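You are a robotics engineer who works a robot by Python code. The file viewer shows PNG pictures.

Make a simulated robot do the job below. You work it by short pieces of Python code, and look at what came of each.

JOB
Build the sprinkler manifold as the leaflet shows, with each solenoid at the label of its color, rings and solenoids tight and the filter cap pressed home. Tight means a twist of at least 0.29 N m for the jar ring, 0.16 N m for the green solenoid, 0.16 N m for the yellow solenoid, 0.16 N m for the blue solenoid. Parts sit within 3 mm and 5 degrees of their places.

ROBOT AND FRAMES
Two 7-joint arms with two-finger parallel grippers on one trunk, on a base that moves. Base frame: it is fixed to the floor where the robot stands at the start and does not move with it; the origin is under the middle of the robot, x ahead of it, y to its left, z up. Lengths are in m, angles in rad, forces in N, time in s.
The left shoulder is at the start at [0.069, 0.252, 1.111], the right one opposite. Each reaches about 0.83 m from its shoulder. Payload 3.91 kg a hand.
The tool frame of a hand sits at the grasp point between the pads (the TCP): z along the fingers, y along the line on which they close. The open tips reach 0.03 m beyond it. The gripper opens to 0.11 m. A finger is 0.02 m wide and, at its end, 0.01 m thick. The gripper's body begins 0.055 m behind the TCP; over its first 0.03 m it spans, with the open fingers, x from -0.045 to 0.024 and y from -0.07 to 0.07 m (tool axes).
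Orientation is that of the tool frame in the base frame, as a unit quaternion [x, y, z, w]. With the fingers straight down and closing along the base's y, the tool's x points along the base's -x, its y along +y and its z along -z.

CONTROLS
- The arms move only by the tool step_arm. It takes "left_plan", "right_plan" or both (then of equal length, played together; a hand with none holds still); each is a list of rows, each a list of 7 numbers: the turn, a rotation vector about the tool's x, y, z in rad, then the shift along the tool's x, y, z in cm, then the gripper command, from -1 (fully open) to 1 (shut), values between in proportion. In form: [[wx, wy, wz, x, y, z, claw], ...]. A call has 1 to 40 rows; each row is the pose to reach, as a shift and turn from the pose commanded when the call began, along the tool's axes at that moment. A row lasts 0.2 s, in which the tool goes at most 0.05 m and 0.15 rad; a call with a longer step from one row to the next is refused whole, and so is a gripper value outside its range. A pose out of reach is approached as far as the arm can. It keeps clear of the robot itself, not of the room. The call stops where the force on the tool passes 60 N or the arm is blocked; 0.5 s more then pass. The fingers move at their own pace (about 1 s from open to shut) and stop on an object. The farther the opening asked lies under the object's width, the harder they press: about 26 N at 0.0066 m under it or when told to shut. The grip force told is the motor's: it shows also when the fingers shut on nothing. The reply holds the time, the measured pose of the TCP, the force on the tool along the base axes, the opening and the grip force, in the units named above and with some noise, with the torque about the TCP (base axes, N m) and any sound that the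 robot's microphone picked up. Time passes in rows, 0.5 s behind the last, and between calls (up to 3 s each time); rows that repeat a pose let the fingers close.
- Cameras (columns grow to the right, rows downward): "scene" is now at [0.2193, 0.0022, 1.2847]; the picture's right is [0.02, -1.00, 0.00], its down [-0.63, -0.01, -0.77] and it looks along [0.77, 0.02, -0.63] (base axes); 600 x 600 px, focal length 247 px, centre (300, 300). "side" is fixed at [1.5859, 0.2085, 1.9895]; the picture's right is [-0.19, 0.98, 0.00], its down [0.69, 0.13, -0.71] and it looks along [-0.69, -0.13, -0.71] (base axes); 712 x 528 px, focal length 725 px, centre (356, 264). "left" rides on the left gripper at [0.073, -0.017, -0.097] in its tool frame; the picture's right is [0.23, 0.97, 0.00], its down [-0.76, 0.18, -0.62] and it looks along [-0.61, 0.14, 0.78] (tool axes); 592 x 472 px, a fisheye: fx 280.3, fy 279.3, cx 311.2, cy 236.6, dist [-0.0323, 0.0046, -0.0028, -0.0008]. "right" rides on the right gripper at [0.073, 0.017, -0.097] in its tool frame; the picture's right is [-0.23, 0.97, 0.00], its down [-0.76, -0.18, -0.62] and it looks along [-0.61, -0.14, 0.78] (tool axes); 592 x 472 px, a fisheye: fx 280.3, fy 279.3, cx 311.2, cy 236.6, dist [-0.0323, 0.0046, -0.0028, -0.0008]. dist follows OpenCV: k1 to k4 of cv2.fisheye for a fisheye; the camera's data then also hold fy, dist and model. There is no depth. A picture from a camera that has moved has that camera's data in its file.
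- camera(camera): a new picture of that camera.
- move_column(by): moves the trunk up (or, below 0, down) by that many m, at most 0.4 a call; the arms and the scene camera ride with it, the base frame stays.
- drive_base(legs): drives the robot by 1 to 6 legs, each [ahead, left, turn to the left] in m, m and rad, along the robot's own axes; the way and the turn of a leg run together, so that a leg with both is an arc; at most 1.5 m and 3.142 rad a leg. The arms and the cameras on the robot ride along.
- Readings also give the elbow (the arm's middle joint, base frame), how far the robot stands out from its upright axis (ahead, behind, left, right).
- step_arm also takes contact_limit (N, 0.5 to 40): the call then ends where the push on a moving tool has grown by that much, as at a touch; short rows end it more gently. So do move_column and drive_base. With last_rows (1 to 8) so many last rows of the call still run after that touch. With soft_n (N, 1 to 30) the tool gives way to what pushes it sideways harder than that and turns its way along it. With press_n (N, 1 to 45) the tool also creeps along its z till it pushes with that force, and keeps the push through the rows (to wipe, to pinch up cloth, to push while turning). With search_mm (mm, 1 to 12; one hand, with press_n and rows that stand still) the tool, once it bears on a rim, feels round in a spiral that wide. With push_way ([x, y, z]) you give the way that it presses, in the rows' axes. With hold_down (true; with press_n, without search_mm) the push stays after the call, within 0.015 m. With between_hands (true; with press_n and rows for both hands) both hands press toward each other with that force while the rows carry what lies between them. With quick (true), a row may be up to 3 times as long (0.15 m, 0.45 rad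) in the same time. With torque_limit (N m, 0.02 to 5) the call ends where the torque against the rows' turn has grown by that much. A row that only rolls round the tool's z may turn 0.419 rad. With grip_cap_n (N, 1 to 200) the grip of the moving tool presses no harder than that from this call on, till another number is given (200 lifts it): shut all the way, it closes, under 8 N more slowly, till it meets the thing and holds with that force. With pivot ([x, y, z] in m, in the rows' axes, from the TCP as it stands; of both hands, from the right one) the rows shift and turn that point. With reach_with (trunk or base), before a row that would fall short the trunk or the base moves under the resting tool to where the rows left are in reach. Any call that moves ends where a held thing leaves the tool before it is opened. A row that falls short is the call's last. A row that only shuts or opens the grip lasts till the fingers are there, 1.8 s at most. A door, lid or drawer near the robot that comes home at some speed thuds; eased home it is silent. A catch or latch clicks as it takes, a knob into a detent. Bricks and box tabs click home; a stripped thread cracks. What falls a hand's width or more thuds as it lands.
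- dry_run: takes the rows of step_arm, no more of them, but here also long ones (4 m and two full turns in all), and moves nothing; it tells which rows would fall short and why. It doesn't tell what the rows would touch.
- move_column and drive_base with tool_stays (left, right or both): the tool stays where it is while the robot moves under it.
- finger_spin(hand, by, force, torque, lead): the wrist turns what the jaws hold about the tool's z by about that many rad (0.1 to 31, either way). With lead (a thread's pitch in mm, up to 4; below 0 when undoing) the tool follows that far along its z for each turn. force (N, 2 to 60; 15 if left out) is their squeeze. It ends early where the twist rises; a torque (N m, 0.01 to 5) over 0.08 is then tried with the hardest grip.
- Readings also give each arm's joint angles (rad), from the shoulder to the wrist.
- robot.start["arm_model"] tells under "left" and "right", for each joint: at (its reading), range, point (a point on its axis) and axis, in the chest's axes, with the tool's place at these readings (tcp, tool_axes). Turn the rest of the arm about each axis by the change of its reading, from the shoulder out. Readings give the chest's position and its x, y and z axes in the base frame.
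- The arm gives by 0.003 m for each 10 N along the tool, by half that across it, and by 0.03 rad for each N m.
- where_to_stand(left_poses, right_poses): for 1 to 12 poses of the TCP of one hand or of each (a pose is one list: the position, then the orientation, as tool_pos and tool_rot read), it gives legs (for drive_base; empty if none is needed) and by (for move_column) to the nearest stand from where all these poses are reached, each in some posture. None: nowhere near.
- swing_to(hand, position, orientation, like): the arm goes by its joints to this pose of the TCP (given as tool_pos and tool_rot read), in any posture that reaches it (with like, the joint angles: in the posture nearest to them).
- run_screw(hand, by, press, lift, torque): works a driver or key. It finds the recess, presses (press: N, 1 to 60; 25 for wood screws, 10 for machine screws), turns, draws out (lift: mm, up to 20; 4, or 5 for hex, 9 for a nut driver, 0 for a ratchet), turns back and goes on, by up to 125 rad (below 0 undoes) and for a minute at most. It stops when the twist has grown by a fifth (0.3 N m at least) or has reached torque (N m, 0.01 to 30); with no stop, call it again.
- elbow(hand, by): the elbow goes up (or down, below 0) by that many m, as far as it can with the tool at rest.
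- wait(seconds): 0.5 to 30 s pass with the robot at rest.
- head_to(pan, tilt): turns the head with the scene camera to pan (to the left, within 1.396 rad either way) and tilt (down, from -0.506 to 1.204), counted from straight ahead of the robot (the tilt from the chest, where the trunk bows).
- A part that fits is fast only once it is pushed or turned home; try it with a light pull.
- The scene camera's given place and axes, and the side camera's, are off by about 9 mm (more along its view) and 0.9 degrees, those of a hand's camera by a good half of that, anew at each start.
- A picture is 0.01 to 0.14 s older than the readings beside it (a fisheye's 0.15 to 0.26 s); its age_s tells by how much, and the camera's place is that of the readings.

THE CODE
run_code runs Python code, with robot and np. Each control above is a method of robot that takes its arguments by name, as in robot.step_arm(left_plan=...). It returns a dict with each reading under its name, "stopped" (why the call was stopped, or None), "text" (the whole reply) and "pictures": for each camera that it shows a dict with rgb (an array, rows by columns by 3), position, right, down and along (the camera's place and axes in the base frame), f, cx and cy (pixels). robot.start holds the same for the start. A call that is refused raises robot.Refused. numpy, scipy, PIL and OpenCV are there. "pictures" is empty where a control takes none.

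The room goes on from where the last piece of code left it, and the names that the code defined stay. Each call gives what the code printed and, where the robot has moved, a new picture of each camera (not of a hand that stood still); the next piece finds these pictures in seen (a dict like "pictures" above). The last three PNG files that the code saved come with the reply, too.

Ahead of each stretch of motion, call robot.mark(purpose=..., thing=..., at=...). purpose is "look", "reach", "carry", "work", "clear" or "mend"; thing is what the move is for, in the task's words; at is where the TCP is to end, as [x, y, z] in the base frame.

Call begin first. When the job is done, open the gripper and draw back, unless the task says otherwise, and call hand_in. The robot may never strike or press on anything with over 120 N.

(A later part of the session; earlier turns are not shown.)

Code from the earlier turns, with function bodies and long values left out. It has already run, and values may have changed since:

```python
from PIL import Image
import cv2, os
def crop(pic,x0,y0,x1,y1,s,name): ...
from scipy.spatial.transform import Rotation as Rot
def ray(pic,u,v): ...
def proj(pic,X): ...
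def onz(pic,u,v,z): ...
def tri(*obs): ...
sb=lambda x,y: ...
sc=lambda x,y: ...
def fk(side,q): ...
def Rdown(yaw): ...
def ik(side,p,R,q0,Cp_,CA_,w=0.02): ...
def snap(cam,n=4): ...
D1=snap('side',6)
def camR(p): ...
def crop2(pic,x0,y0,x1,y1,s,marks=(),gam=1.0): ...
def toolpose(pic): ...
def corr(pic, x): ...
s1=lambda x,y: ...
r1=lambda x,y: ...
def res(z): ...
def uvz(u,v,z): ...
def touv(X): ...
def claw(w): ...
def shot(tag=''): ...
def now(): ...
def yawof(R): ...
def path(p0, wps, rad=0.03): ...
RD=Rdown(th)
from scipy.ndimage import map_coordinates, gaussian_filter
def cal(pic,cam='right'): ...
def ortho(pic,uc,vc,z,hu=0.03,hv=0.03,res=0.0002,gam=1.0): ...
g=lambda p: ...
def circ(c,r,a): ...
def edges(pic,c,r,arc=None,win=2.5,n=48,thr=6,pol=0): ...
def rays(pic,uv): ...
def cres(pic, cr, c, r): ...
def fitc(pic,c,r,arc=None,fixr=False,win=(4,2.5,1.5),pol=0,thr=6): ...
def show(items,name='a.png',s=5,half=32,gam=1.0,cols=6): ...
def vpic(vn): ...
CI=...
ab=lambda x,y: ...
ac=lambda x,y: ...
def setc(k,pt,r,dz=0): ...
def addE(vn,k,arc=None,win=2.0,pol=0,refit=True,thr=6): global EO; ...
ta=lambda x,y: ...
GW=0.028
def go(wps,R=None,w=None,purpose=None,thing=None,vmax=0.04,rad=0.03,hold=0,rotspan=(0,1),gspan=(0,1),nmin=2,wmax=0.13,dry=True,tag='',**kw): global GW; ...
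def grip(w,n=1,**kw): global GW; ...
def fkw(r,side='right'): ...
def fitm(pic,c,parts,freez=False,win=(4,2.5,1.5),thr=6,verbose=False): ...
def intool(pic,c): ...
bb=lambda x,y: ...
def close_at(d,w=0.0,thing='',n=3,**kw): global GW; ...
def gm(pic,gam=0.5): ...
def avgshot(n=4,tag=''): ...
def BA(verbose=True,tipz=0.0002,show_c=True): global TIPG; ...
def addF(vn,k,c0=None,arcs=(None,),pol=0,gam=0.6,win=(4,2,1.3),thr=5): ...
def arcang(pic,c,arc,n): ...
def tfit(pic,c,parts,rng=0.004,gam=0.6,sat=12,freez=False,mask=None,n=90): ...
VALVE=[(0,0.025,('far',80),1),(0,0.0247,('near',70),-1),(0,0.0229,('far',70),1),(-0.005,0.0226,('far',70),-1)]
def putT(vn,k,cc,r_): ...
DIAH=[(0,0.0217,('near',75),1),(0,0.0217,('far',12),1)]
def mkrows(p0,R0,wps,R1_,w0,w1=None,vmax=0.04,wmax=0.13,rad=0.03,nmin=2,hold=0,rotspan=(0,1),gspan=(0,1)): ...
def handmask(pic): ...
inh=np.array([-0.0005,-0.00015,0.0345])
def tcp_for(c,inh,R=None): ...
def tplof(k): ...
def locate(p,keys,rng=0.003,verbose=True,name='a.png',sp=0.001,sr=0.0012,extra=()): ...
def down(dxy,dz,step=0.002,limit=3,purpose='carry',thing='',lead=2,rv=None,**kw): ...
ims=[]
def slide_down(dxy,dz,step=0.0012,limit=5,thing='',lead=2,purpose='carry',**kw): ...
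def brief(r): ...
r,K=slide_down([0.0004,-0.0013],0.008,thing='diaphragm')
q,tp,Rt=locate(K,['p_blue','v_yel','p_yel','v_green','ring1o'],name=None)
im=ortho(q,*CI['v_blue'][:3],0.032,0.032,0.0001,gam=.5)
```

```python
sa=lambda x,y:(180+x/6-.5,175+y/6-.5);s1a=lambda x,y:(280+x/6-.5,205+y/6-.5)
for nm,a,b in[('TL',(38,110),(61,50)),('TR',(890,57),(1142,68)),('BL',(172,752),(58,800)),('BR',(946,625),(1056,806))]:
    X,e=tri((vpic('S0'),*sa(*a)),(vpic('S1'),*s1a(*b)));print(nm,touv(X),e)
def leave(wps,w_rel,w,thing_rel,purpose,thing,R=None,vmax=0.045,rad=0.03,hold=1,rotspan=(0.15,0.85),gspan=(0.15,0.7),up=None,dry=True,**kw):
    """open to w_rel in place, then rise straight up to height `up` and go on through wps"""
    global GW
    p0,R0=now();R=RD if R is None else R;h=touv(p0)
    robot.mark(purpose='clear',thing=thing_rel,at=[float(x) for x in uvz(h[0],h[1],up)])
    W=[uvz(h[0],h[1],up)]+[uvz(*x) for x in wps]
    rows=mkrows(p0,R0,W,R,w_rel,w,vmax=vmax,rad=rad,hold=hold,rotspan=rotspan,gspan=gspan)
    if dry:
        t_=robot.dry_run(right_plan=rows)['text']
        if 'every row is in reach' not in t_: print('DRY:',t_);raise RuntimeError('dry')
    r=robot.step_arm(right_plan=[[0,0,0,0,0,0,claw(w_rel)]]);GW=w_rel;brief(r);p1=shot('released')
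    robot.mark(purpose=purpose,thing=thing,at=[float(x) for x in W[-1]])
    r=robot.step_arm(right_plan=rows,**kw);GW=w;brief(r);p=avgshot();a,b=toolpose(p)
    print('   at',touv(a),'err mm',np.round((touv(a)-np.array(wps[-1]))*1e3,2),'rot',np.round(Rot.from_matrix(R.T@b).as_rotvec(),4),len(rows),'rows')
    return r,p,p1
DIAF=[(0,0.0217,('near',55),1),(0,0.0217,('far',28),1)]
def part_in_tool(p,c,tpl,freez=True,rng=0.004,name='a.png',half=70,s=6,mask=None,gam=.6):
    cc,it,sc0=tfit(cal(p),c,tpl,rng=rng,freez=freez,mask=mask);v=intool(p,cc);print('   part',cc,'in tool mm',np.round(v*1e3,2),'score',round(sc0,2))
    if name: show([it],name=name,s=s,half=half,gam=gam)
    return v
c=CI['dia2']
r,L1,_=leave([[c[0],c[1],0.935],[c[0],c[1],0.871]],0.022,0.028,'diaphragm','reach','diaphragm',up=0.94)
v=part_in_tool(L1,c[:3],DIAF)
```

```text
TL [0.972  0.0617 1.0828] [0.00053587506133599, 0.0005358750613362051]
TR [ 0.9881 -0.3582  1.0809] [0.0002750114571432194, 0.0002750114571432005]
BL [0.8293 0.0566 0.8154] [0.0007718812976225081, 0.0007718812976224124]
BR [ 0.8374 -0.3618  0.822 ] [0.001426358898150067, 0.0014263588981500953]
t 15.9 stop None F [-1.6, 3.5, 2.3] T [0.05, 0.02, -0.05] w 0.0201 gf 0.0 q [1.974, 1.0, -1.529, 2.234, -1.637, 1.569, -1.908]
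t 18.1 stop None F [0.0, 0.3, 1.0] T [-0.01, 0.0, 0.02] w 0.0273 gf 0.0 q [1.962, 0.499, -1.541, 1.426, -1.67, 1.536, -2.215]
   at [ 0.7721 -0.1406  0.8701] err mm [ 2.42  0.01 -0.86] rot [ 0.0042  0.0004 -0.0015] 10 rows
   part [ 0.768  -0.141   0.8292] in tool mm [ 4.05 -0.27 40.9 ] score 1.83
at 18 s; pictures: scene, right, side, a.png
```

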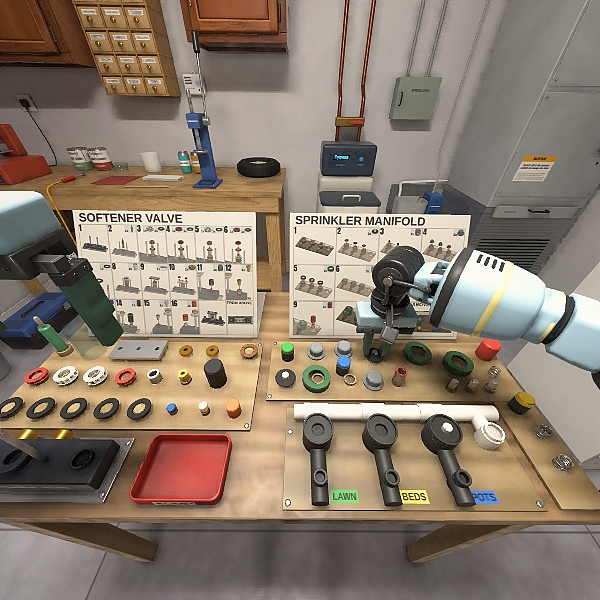

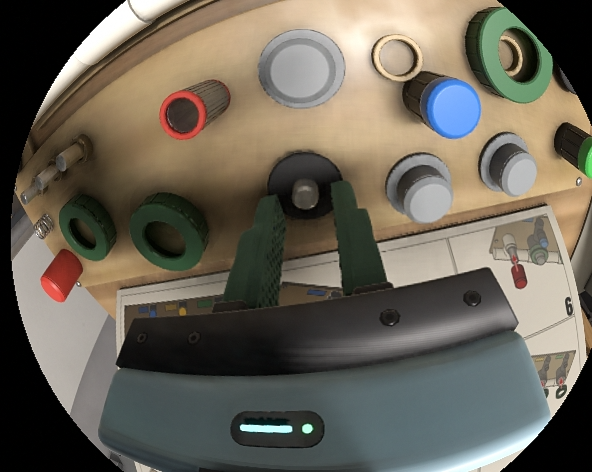

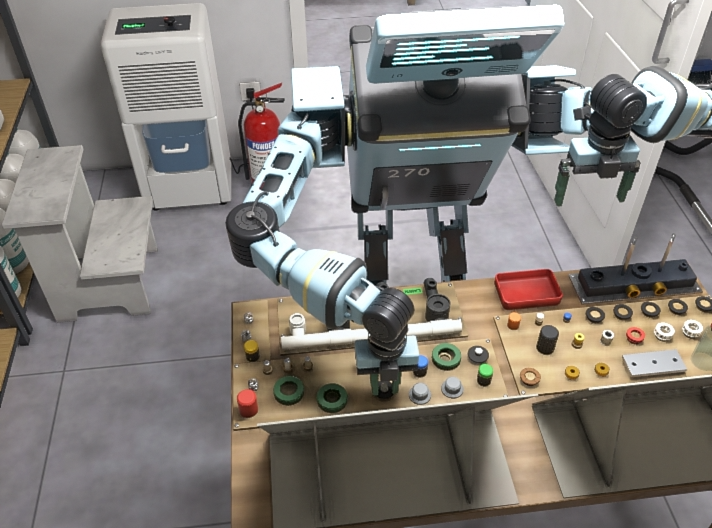

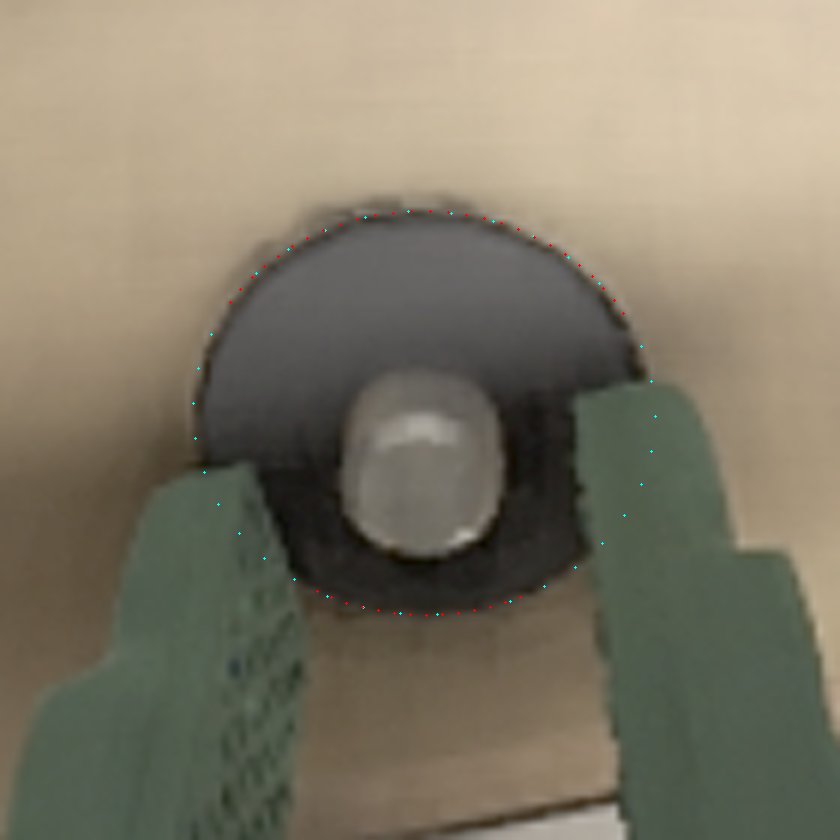

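```python
q,tp,Rt=locate(L1,['ring1o','ring2o','ring3o','screen'],rng=0.006,sp=0.004)
print(touv(np.array(r['right_tool_pos'])),touv(fkw(r)[0]),touv(tp))
r=robot.wait(seconds=0.5);brief(r);L2=avgshot();print(touv(toolpose(L2)[0]),touv(np.array(r['right_tool_pos'])),touv(fkw(r)[0]))
print(cv2.phaseCorrelate(g(L1),g(L2)))
q,tp,Rt=locate(L2,['ring1o','ring2o','ring3o','screen'],rng=0.006,sp=0.004,name='b.png');print(touv(tp))
v=part_in_tool(L2,c[:3],DIAF)
```

```text
locate: tool shift mm [1.85 0.11 4.62] rot [-0.  -2.9  1.4] [('ring1o', np.float64(1.5), [0.0, 0.1]), ('ring2o', np.float64(1.1), [-1.4, -0.4]), ('ring3o', np.float64(1.3), [-0.2, 0.1]), ('screen', np.float64(1.9), [0.3, 0.1])]
[ 0.7728 -0.1407  0.87  ] [ 0.7734 -0.1403  0.8698] [ 0.7739 -0.1404  0.8748]
t 18.6 stop None F [-1.1, -0.2, -0.5] T [-0.03, 0.0, 0.0] w 0.0273 gf 0.2 q [1.962, 0.499, -1.541, 1.428, -1.67, 1.536, -2.213]
[ 0.7719 -0.1407  0.8703] [ 0.7727 -0.1409  0.8701] [ 0.7728 -0.1398  0.8699]
((1.4395625859555707, 0.036924150870092376), 0.2672209491729736)
  locate: tool shift mm [ 1.18  0.94 -0.33] rot [ 0.2 -0.   0.2] [('ring1o', np.float64(1.7), [0.1, -0.2]), ('ring2o', np.float64(1.4), [-0.3, -0.0]), ('ring3o', np.float64(1.7), [-0.1, -0.3]), ('screen', np.float64(2.0), [0.3, 0.5])]
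[ 0.773  -0.1398  0.8699]
   part [ 0.7682 -0.1414  0.835 ] in tool mm [ 3.64 -0.52 35.24] score 1.87
at 19 s; pictures: scene, side, b.png, a.png
```

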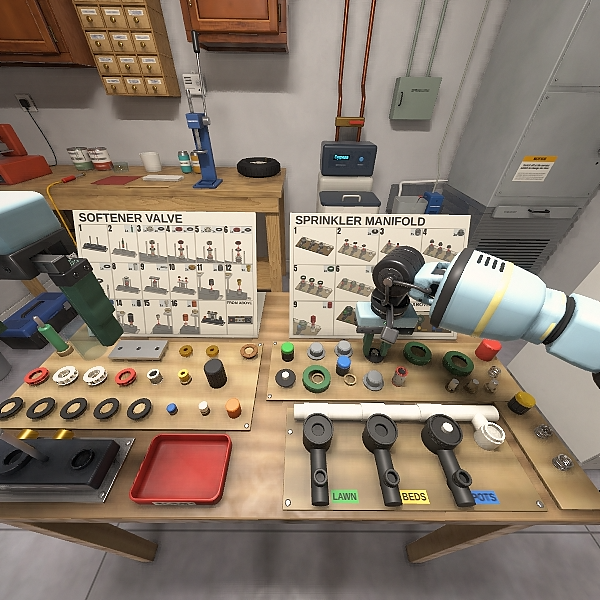

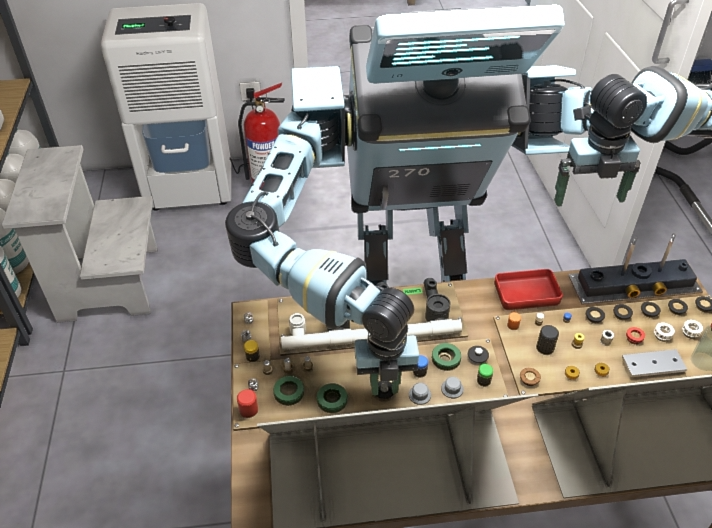

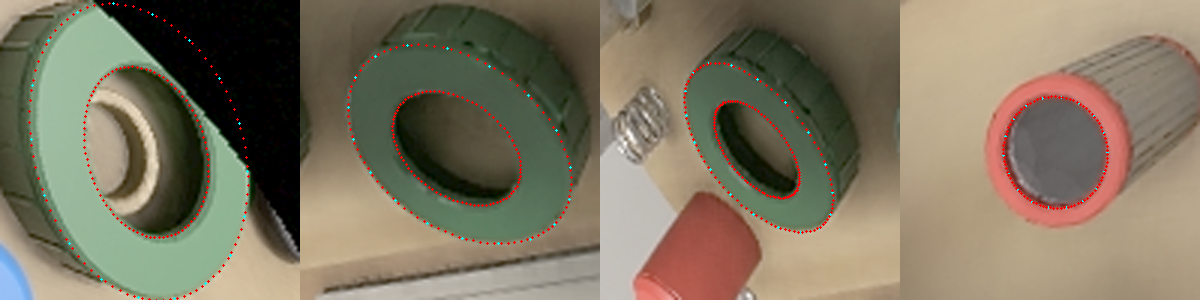

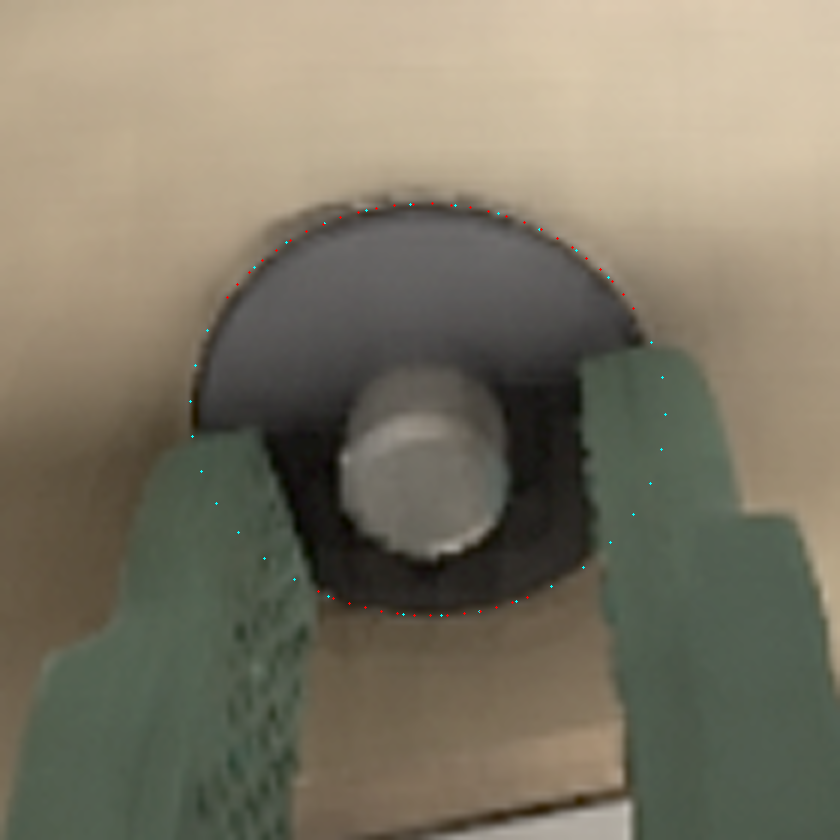

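```python
def settle():
    r=robot.wait(seconds=0.5);return r,avgshot()
def close_at(d,w=0.0,thing='',n=1,pre=2,**kw):
    global GW
    p0,R0=now();d=np.array(d,float);robot.mark(purpose='reach',thing=thing,at=[float(x) for x in p0+R0@d])
    sh=[float(x) for x in d*100]
    rows=[[0,0,0,*sh,claw(GW)]]*pre+[[0,0,0,*sh,claw(w)]]*n
    r=robot.step_arm(right_plan=rows,**kw);GW=w;brief(r);return r,avgshot()
def carry(xy,z,thing,up,R=None,via=(),zmid=None,vmax=0.045,rad=0.03,rotspan=(0.15,0.85),**kw):
    h=touv(now()[0]);zmid=up if zmid is None else zmid
    r,p=go([[h[0],h[1],up],*via,[xy[0],xy[1],zmid],[xy[0],xy[1],z]],R=R,purpose='carry',thing=thing,vmax=vmax,rad=rad,rotspan=rotspan,**kw)
    return settle()
r,G=close_at([0.0034,-0.0004,0.0008],0.0,'diaphragm')
assert 0.011<r['right_grip_width']<0.0145
inh=part_in_tool(G,touv(toolpose(G)[0]+toolpose(G)[1]@[0,0,0.0345]),DIAH,name='b.png')
xy=tcp_for(CI['v_yel'],inh)
r,J=carry(xy,0.9135,'diaphragm',up=0.94)
q,tp,Rt=locate(J,['p_yel','v_green','p_green','p_blue','ring1o'])
print(touv(tp),'part',touv(tp+Rt@inh)-CI['v_yel'][:3])
def look(q,k,name='c.png',r_=0.025,z=None):
    c=CI[k];im=ortho(q,c[0],c[1],c[2] if z is None else z,0.032,0.032,0.0001,gam=.5);cv2.circle(im,(320,320),int(r_*1e4),(255,0,0),1);Image.fromarray(im).save(name)
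look(q,'v_yel')
```

```text
t 19.7 stop None F [-0.1, 0.4, 0.0] T [0.0, 0.02, 0.02] w 0.0124 gf 25.9 q [1.96, 0.51, -1.541, 1.445, -1.672, 1.534, -2.204]
   part [ 0.7703 -0.1405  0.8345] in tool mm [ 0.1   0.37 35.5 ] score 1.8
t 21.9 stop None F [0.3, 0.1, -0.2] T [-0.01, 0.02, 0.0] w 0.0124 gf 26.0 q [2.014, 0.668, -1.522, 2.178, -1.604, 1.606, -1.635]
   at [ 0.5879 -0.1115  0.9144] err mm [-3.43  0.44  0.93] rot [-0.0001  0.0023 -0.0004] 9 rows
  locate: tool shift mm [ 0.75 -0.36 -0.56] rot [-0.4  0.4 -1.1] [('p_yel', np.float64(2.0), [0.0, -0.0]), ('v_green', np.float64(2.4), [-0.3, -0.3]), ('p_green', np.float64(1.9), [0.0, 0.0]), ('p_blue', np.float64(1.0), [0.0, 0.2]), ('ring1o', np.float64(1.8), [0.3, 0.1])]
[ 0.5888 -0.1117  0.914 ] part [-0.0026  0.0001  0.0095]
at 22 s; pictures: scene, right, side, b.png, a.png, c.png
```

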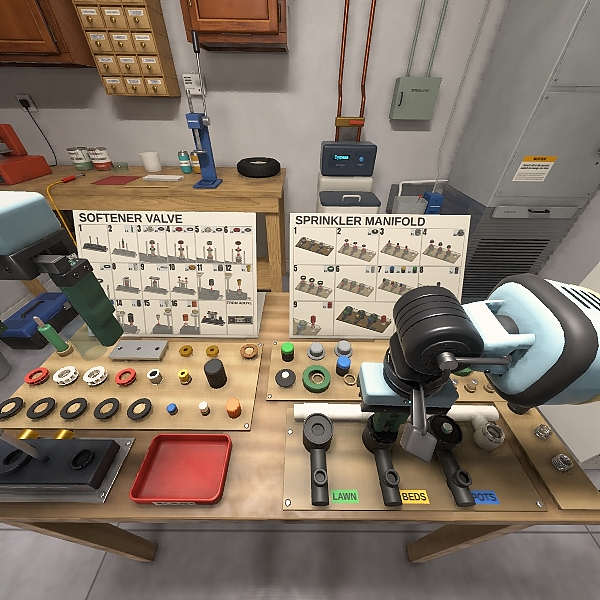

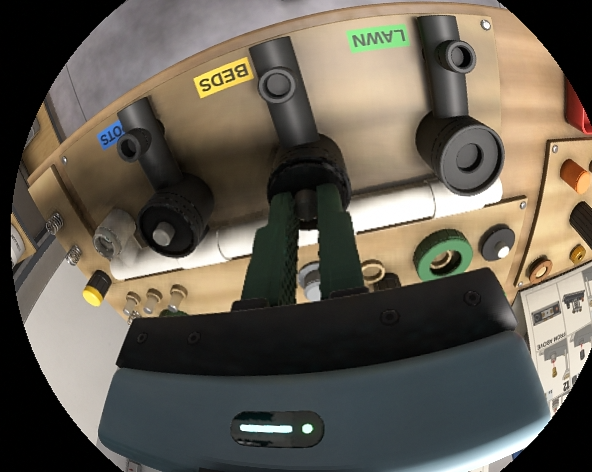

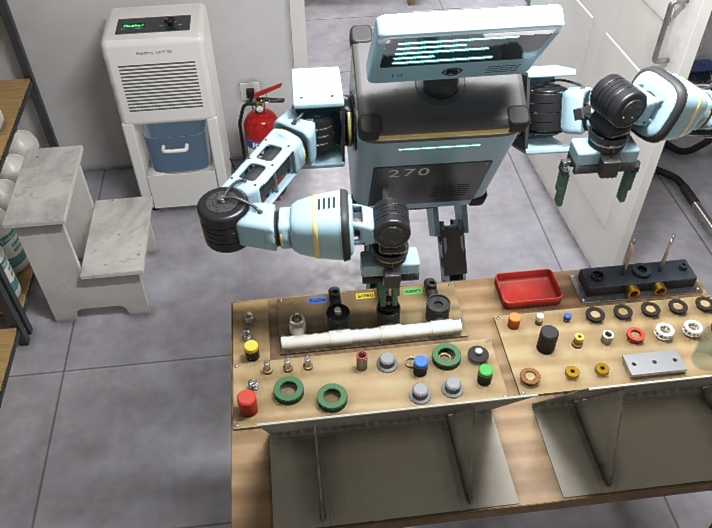

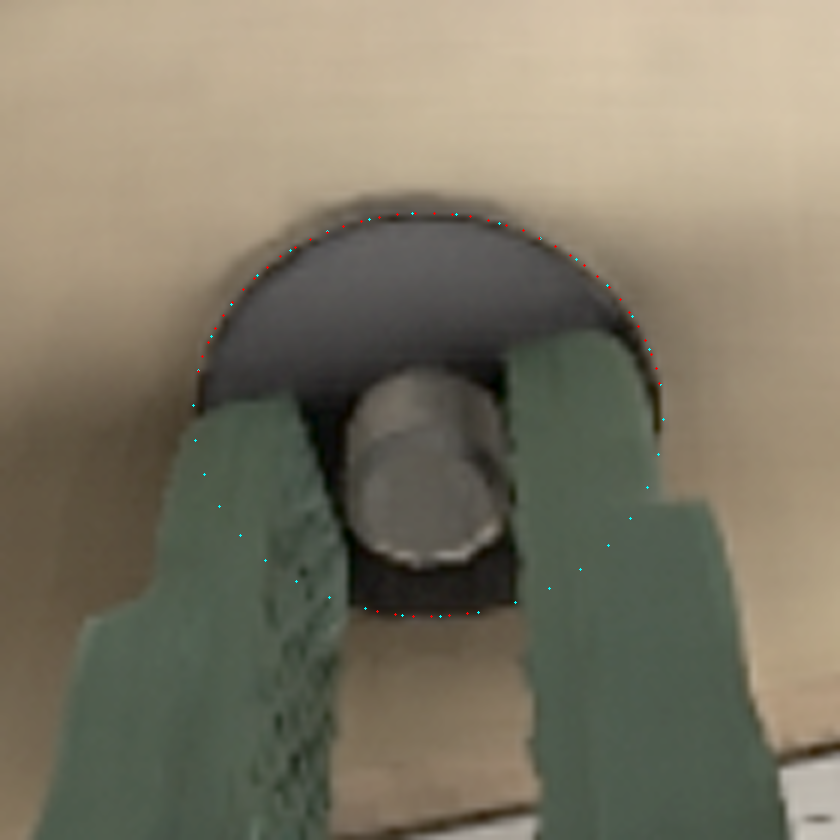

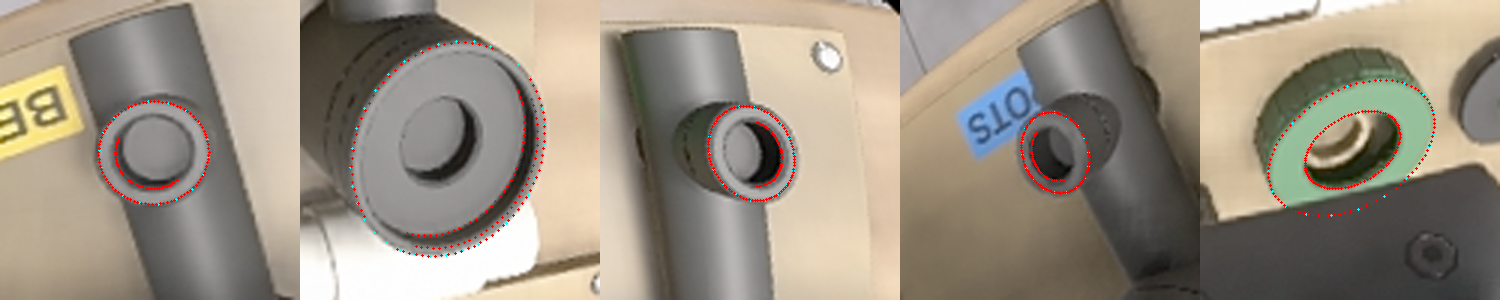

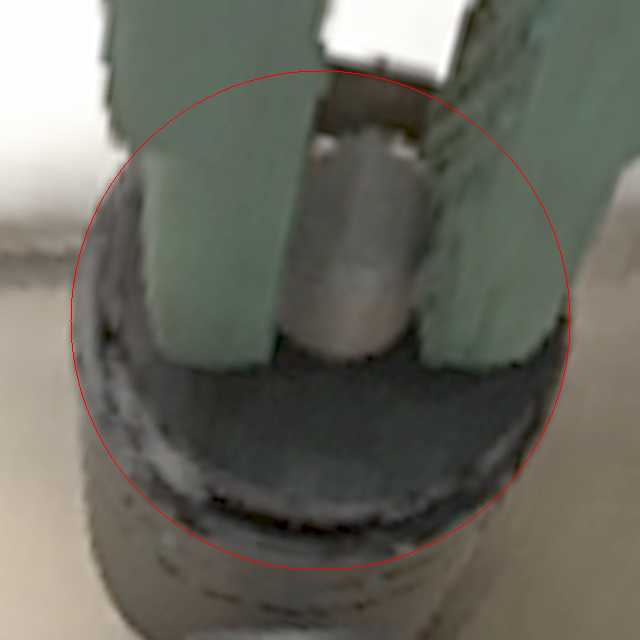

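```python
inh[1]=-0.00015
d=np.array(CI['v_yel'][:3])-touv(tp+Rt@inh);print(d)
r,K=down(d[:2],-d[2]+0.006,step=0.0017,limit=5,thing='diaphragm',lead=2)
K=avgshot()
q,tp,Rt=locate(K,['p_yel','v_green','p_green','p_blue'],name=None)
print(touv(tp),'part',touv(tp+Rt@inh)-CI['v_yel'][:3]);look(q,'v_yel')
```

```text
[ 0.0026  0.0004 -0.0095]
t 24.6 stop None F [-0.7, 0.7, 4.2] T [0.13, 0.05, 0.01] w 0.0124 gf 26.0 q [1.988, 0.67, -1.538, 2.166, -1.641, 1.587, -1.648]
   at [ 0.5911 -0.1116  0.9004] moved [  3.05  -0.22 -14.12]
  locate: tool shift mm [ 0.82 -0.3   0.38] rot [ 0.  -0.9 -0.7] [('p_yel', np.float64(1.9), [0.2, -0.1]), ('v_green', np.float64(2.4), [-0.7, -0.4]), ('p_green', np.float64(1.8), [0.2, 0.2]), ('p_blue', np.float64(1.0), [-0.3, 0.4])]
[ 0.5919 -0.1119  0.9008] part [ 0.0006 -0.0004 -0.0037]
at 25 s; pictures: scene, right, side, c.png
```

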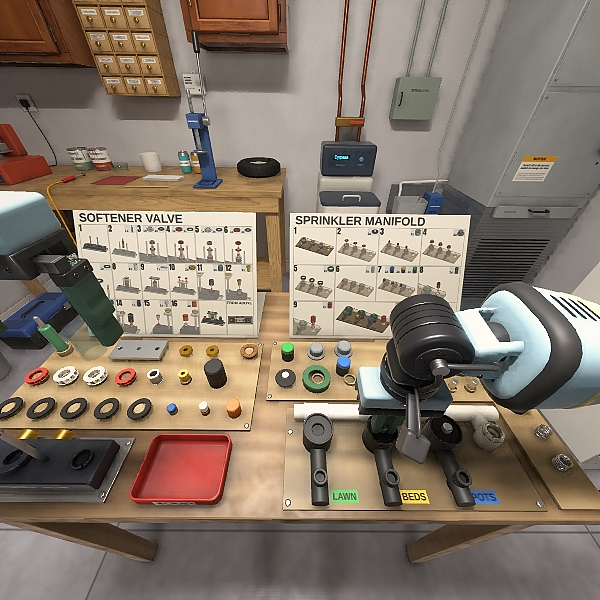

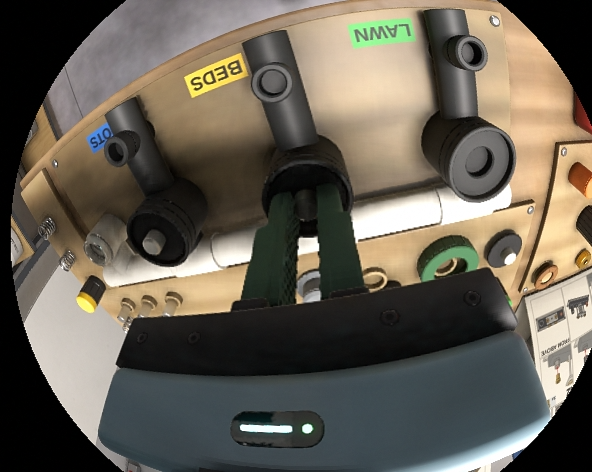

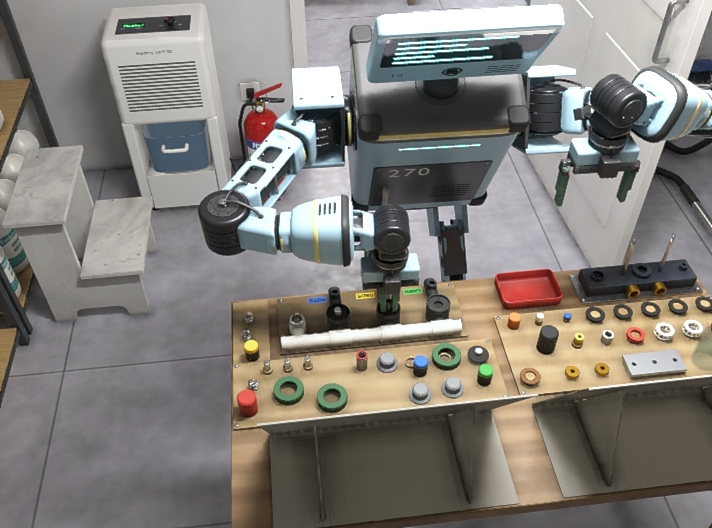

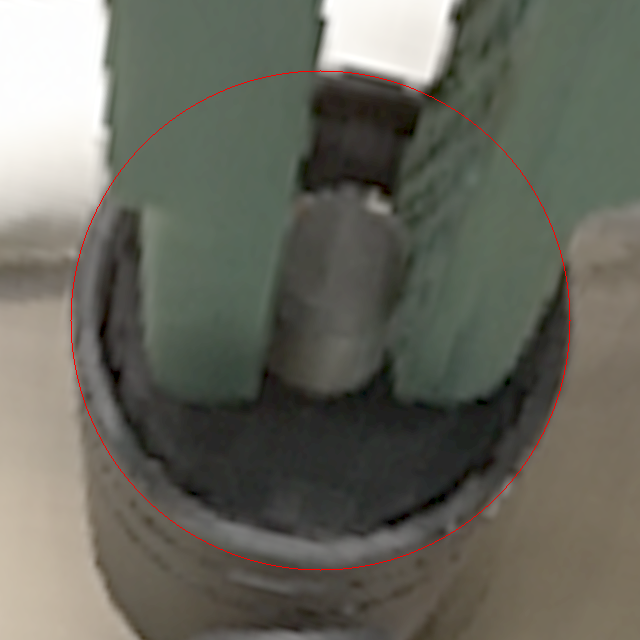

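```python
cc,it,sc0=tfit(q,[0.703,0.057,0.8345],[(0,0.0217,None,1)]);print(cc,sc0);CI['dia1']=[*cc,0.0217]
c=CI['dia1']
r,L1,_=leave([[c[0]-0.001,c[1],0.935],[c[0]-0.001,c[1],0.8705]],0.022,0.028,'diaphragm','reach','diaphragm',up=0.94,hold=0)
r,L2=settle()
v=part_in_tool(L2,c[:3],DIAF)
```

```text
[0.7016 0.0569 0.8345] 1.2886877467216662
t 25.6 stop None F [-0.5, 2.3, -0.1] T [0.07, 0.02, 0.06] w 0.0196 gf 0.1 q [1.986, 0.672, -1.536, 2.168, -1.641, 1.585, -1.649]
t 27.9 stop None F [-0.1, -1.4, 2.5] T [0.02, -0.05, 0.0] w 0.0274 gf 0.9 q [1.958, 0.091, -1.569, 1.4, -1.686, 1.548, -1.831]
   at [0.6985 0.0547 0.8676] err mm [-2.08 -2.22 -2.86] rot [0.0052 0.0007 0.0002] 10 rows
   part [0.7011 0.0573 0.8346] in tool mm [-2.71  2.79 33.07] score 1.76
at 28 s; pictures: scene, right, side, a.png
```

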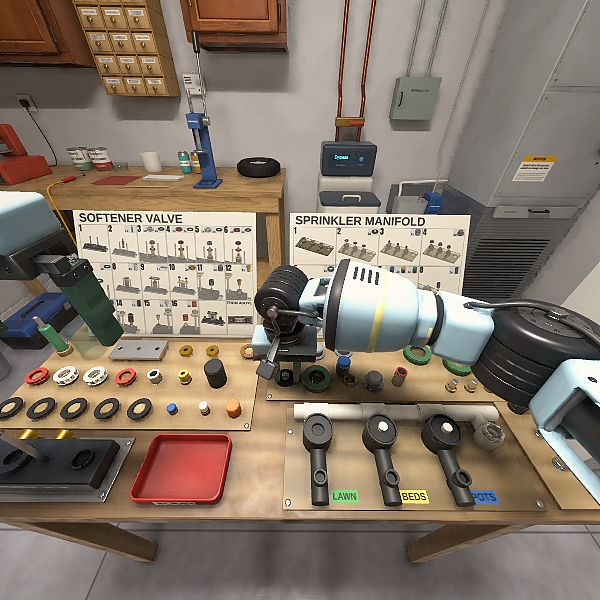

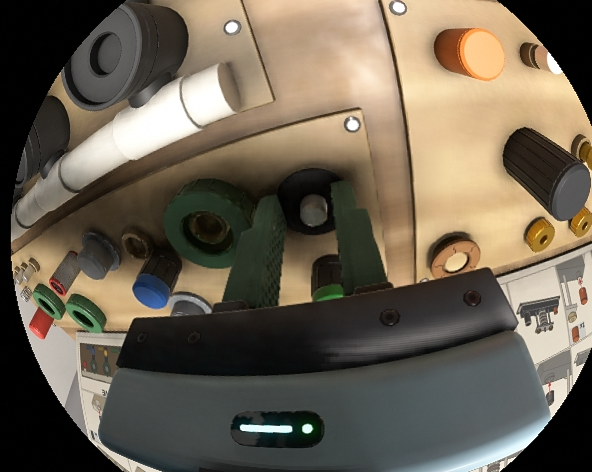

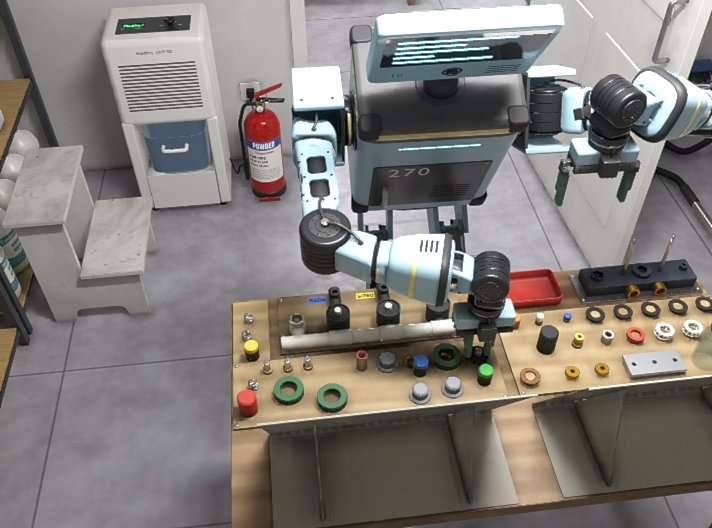

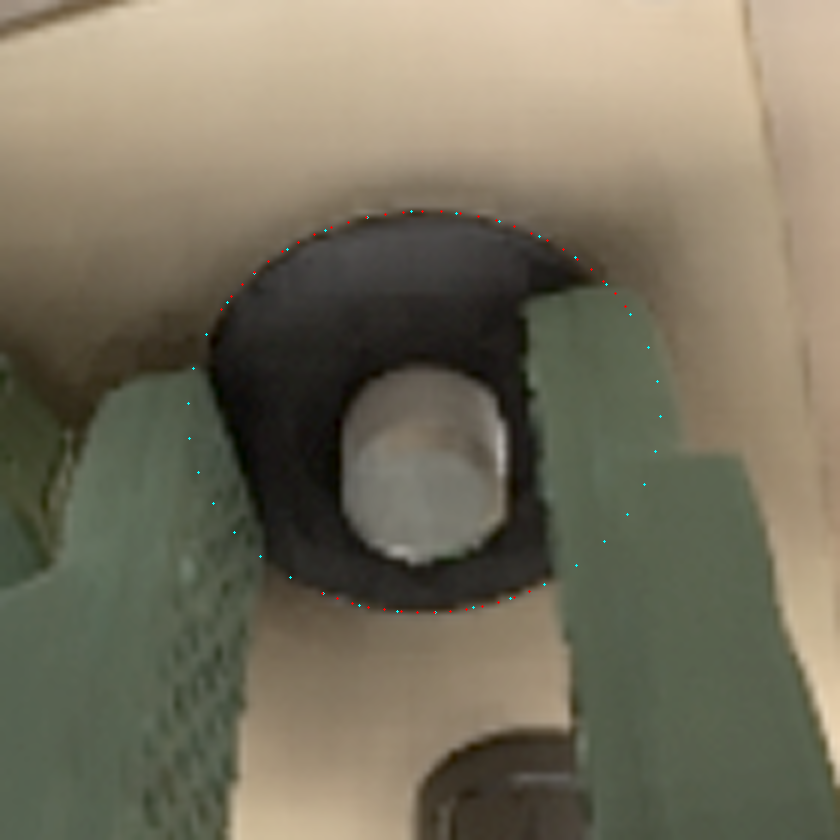

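```python
r,G=close_at([-0.0027,0.0028,-0.0018],0.0,'diaphragm')
assert 0.011<r['right_grip_width']<0.0145
inh=part_in_tool(G,touv(toolpose(G)[0]+toolpose(G)[1]@[0,0,0.0345]),DIAH,name='b.png');inh[1]=-0.00015
xy=tcp_for(CI['v_green'],inh)
r,J=carry(xy,0.9135,'diaphragm',up=0.935)
q,tp,Rt=locate(J,['p_green','p_yel',('v_yel',VALVE[:3]),'p_blue'])
print(touv(tp),'part',touv(tp+Rt@inh)-CI['v_green'][:3]);look(q,'v_green')
```

```text
t 29.5 stop None F [-0.4, -0.4, 0.5] T [-0.01, -0.04, 0.03] w 0.0124 gf 25.5 q [1.958, 0.079, -1.567, 1.375, -1.684, 1.546, -1.843]
   part [0.7025 0.0575 0.8341] in tool mm [-0.17 -0.25 34.27] score 1.7
t 31.3 stop None F [0.7, -0.3, -0.3] T [0.01, 0.04, -0.05] w 0.0124 gf 25.9 q [2.021, 0.33, -1.534, 1.99, -1.614, 1.613, -1.484]
   at [ 0.5876 -0.0035  0.9116] err mm [-0.16  2.81 -1.94] rot [ 0.0015 -0.0019  0.0004] 7 rows
  locate: tool shift mm [ 0.65 -1.58  0.53] rot [-0.1  0.  -0.5] [('p_green', np.float64(2.0), [0.2, 0.0]), ('p_yel', np.float64(1.0), [-0.2, 0.1]), ('v_yel', np.float64(1.4), [-0.4, -1.2]), ('p_blue', np.float64(0.6), [0.8, 0.7])]
[ 0.5883 -0.005   0.9122] part [0.0006 0.0013 0.009 ]
at 32 s; pictures: scene, right, side, b.png, a.png, c.png
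```

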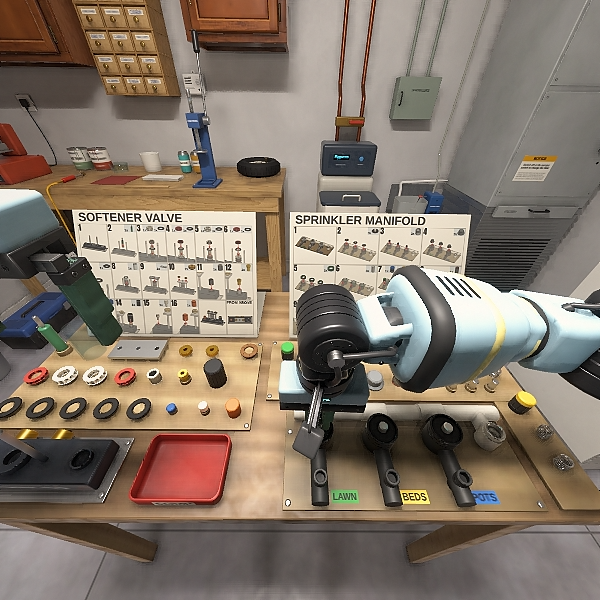

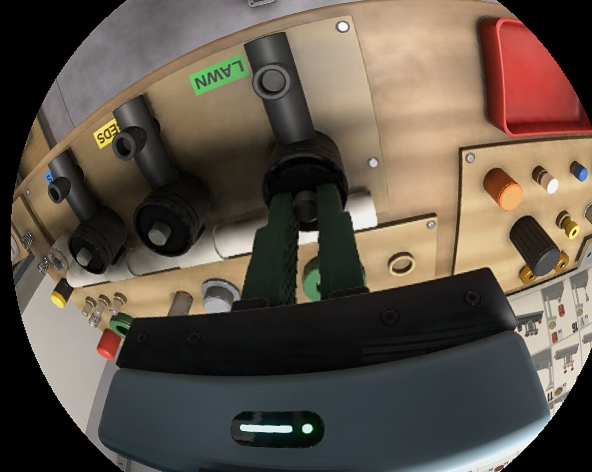

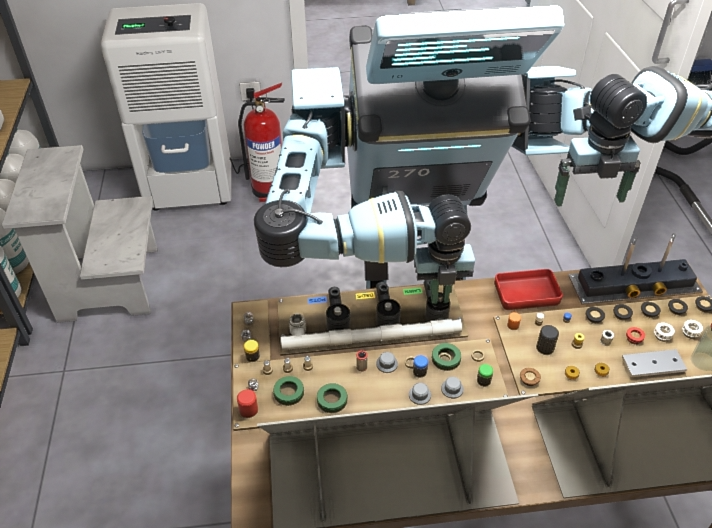

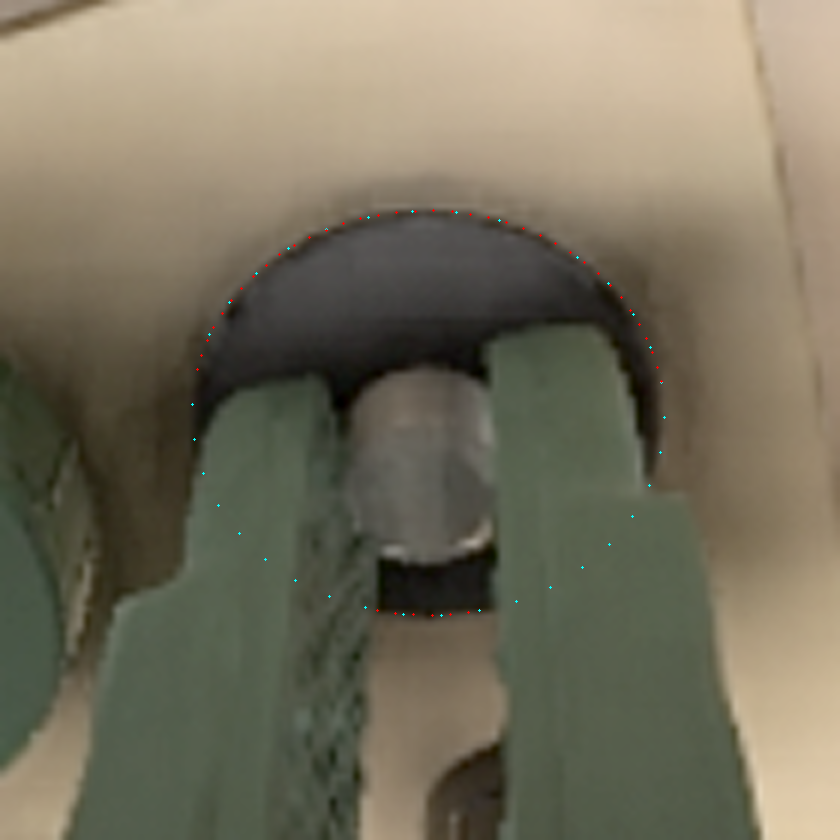

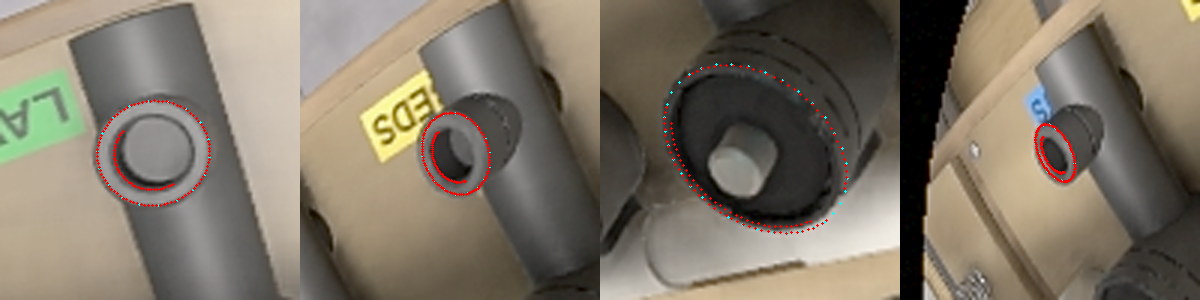

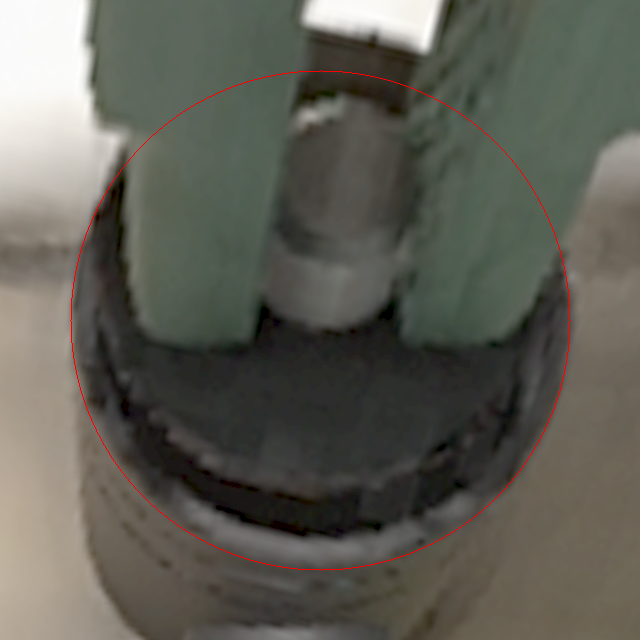

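```python
d=np.array(CI['v_green'][:3])-touv(tp+Rt@inh);print(d)
r,K=down(d[:2]+[0,-0.0002],-d[2]+0.006,step=0.0017,limit=5,thing='diaphragm',lead=2)
K=avgshot()
q,tp,Rt=locate(K,['p_green','p_yel',('v_yel',VALVE[:3]),'p_blue'],name=None)
print(touv(tp),'part',touv(tp+Rt@inh)-CI['v_green'][:3]);look(q,'v_green')
```

```text
[-0.0006 -0.0013 -0.009 ]
t 33.8 stop None F [0.0, -1.8, 0.8] T [-0.04, 0.05, 0.02] w 0.0124 gf 26.1 q [2.0, 0.335, -1.552, 1.99, -1.642, 1.599, -1.489]
   at [ 0.5886 -0.006   0.8985] moved [  0.91  -2.55 -13.13]
  locate: tool shift mm [ 0.16 -0.94  1.3 ] rot [ 0.  -0.6  0.3] [('p_green', np.float64(1.8), [0.3, 0.1]), ('p_yel', np.float64(1.1), [-0.4, 0.5]), ('v_yel', np.float64(1.4), [-0.3, -1.1]), ('p_blue', np.float64(0.5), [0.1, -0.0])]
[ 0.5887 -0.007   0.8998] part [ 0.001  -0.0008 -0.0033]
at 34 s; pictures: scene, right, side, c.png
```

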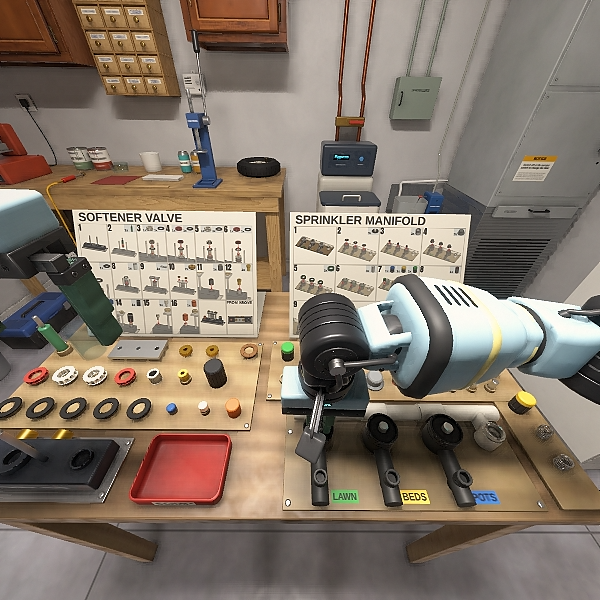

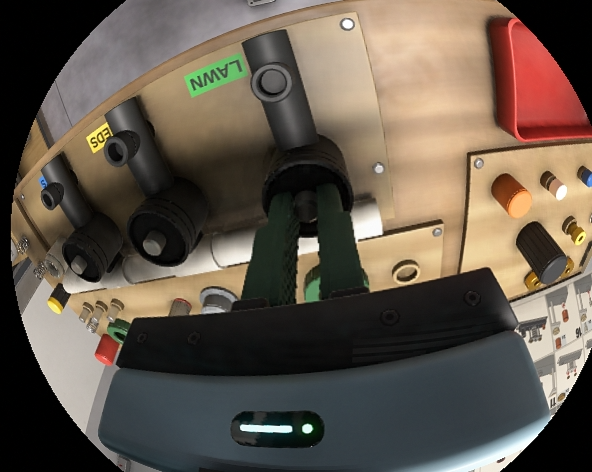

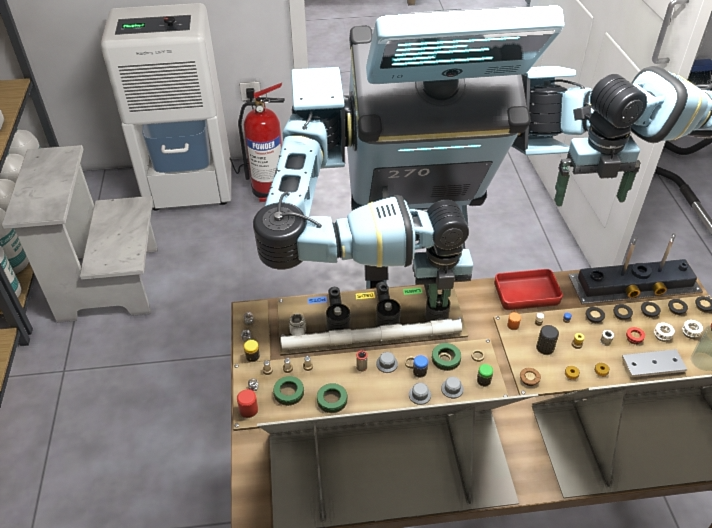

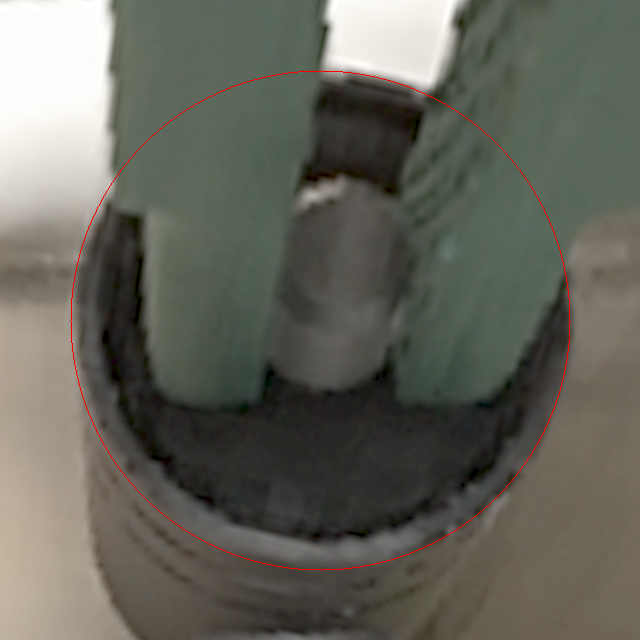

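```python
SPR={'s1':[0.561,-0.400],'s2':[0.612,-0.399],'s3':[0.727,-0.388]}
def axisviews(xy,r_,z0,z1,vns,name='a.png',half=22,s=10,gam=.8):
    its=[]
    for c in xy:
        for vn in vns:
            pic=vpic(vn) if isinstance(vn,str) else vn
            its.append((pic,[([c[0],c[1],(z0+z1)/2],0.0001),([c[0],c[1],z0],r_),([c[0],c[1],z1],r_)],None))
    show(its,name=name,half=half,s=s,cols=len(vns),gam=gam)
axisviews(SPR.values(),0.0095,0.824,0.846,['H','A','I','S1','D'],half=20,s=8)
```

```text
at 34 s; pictures: a.png
```

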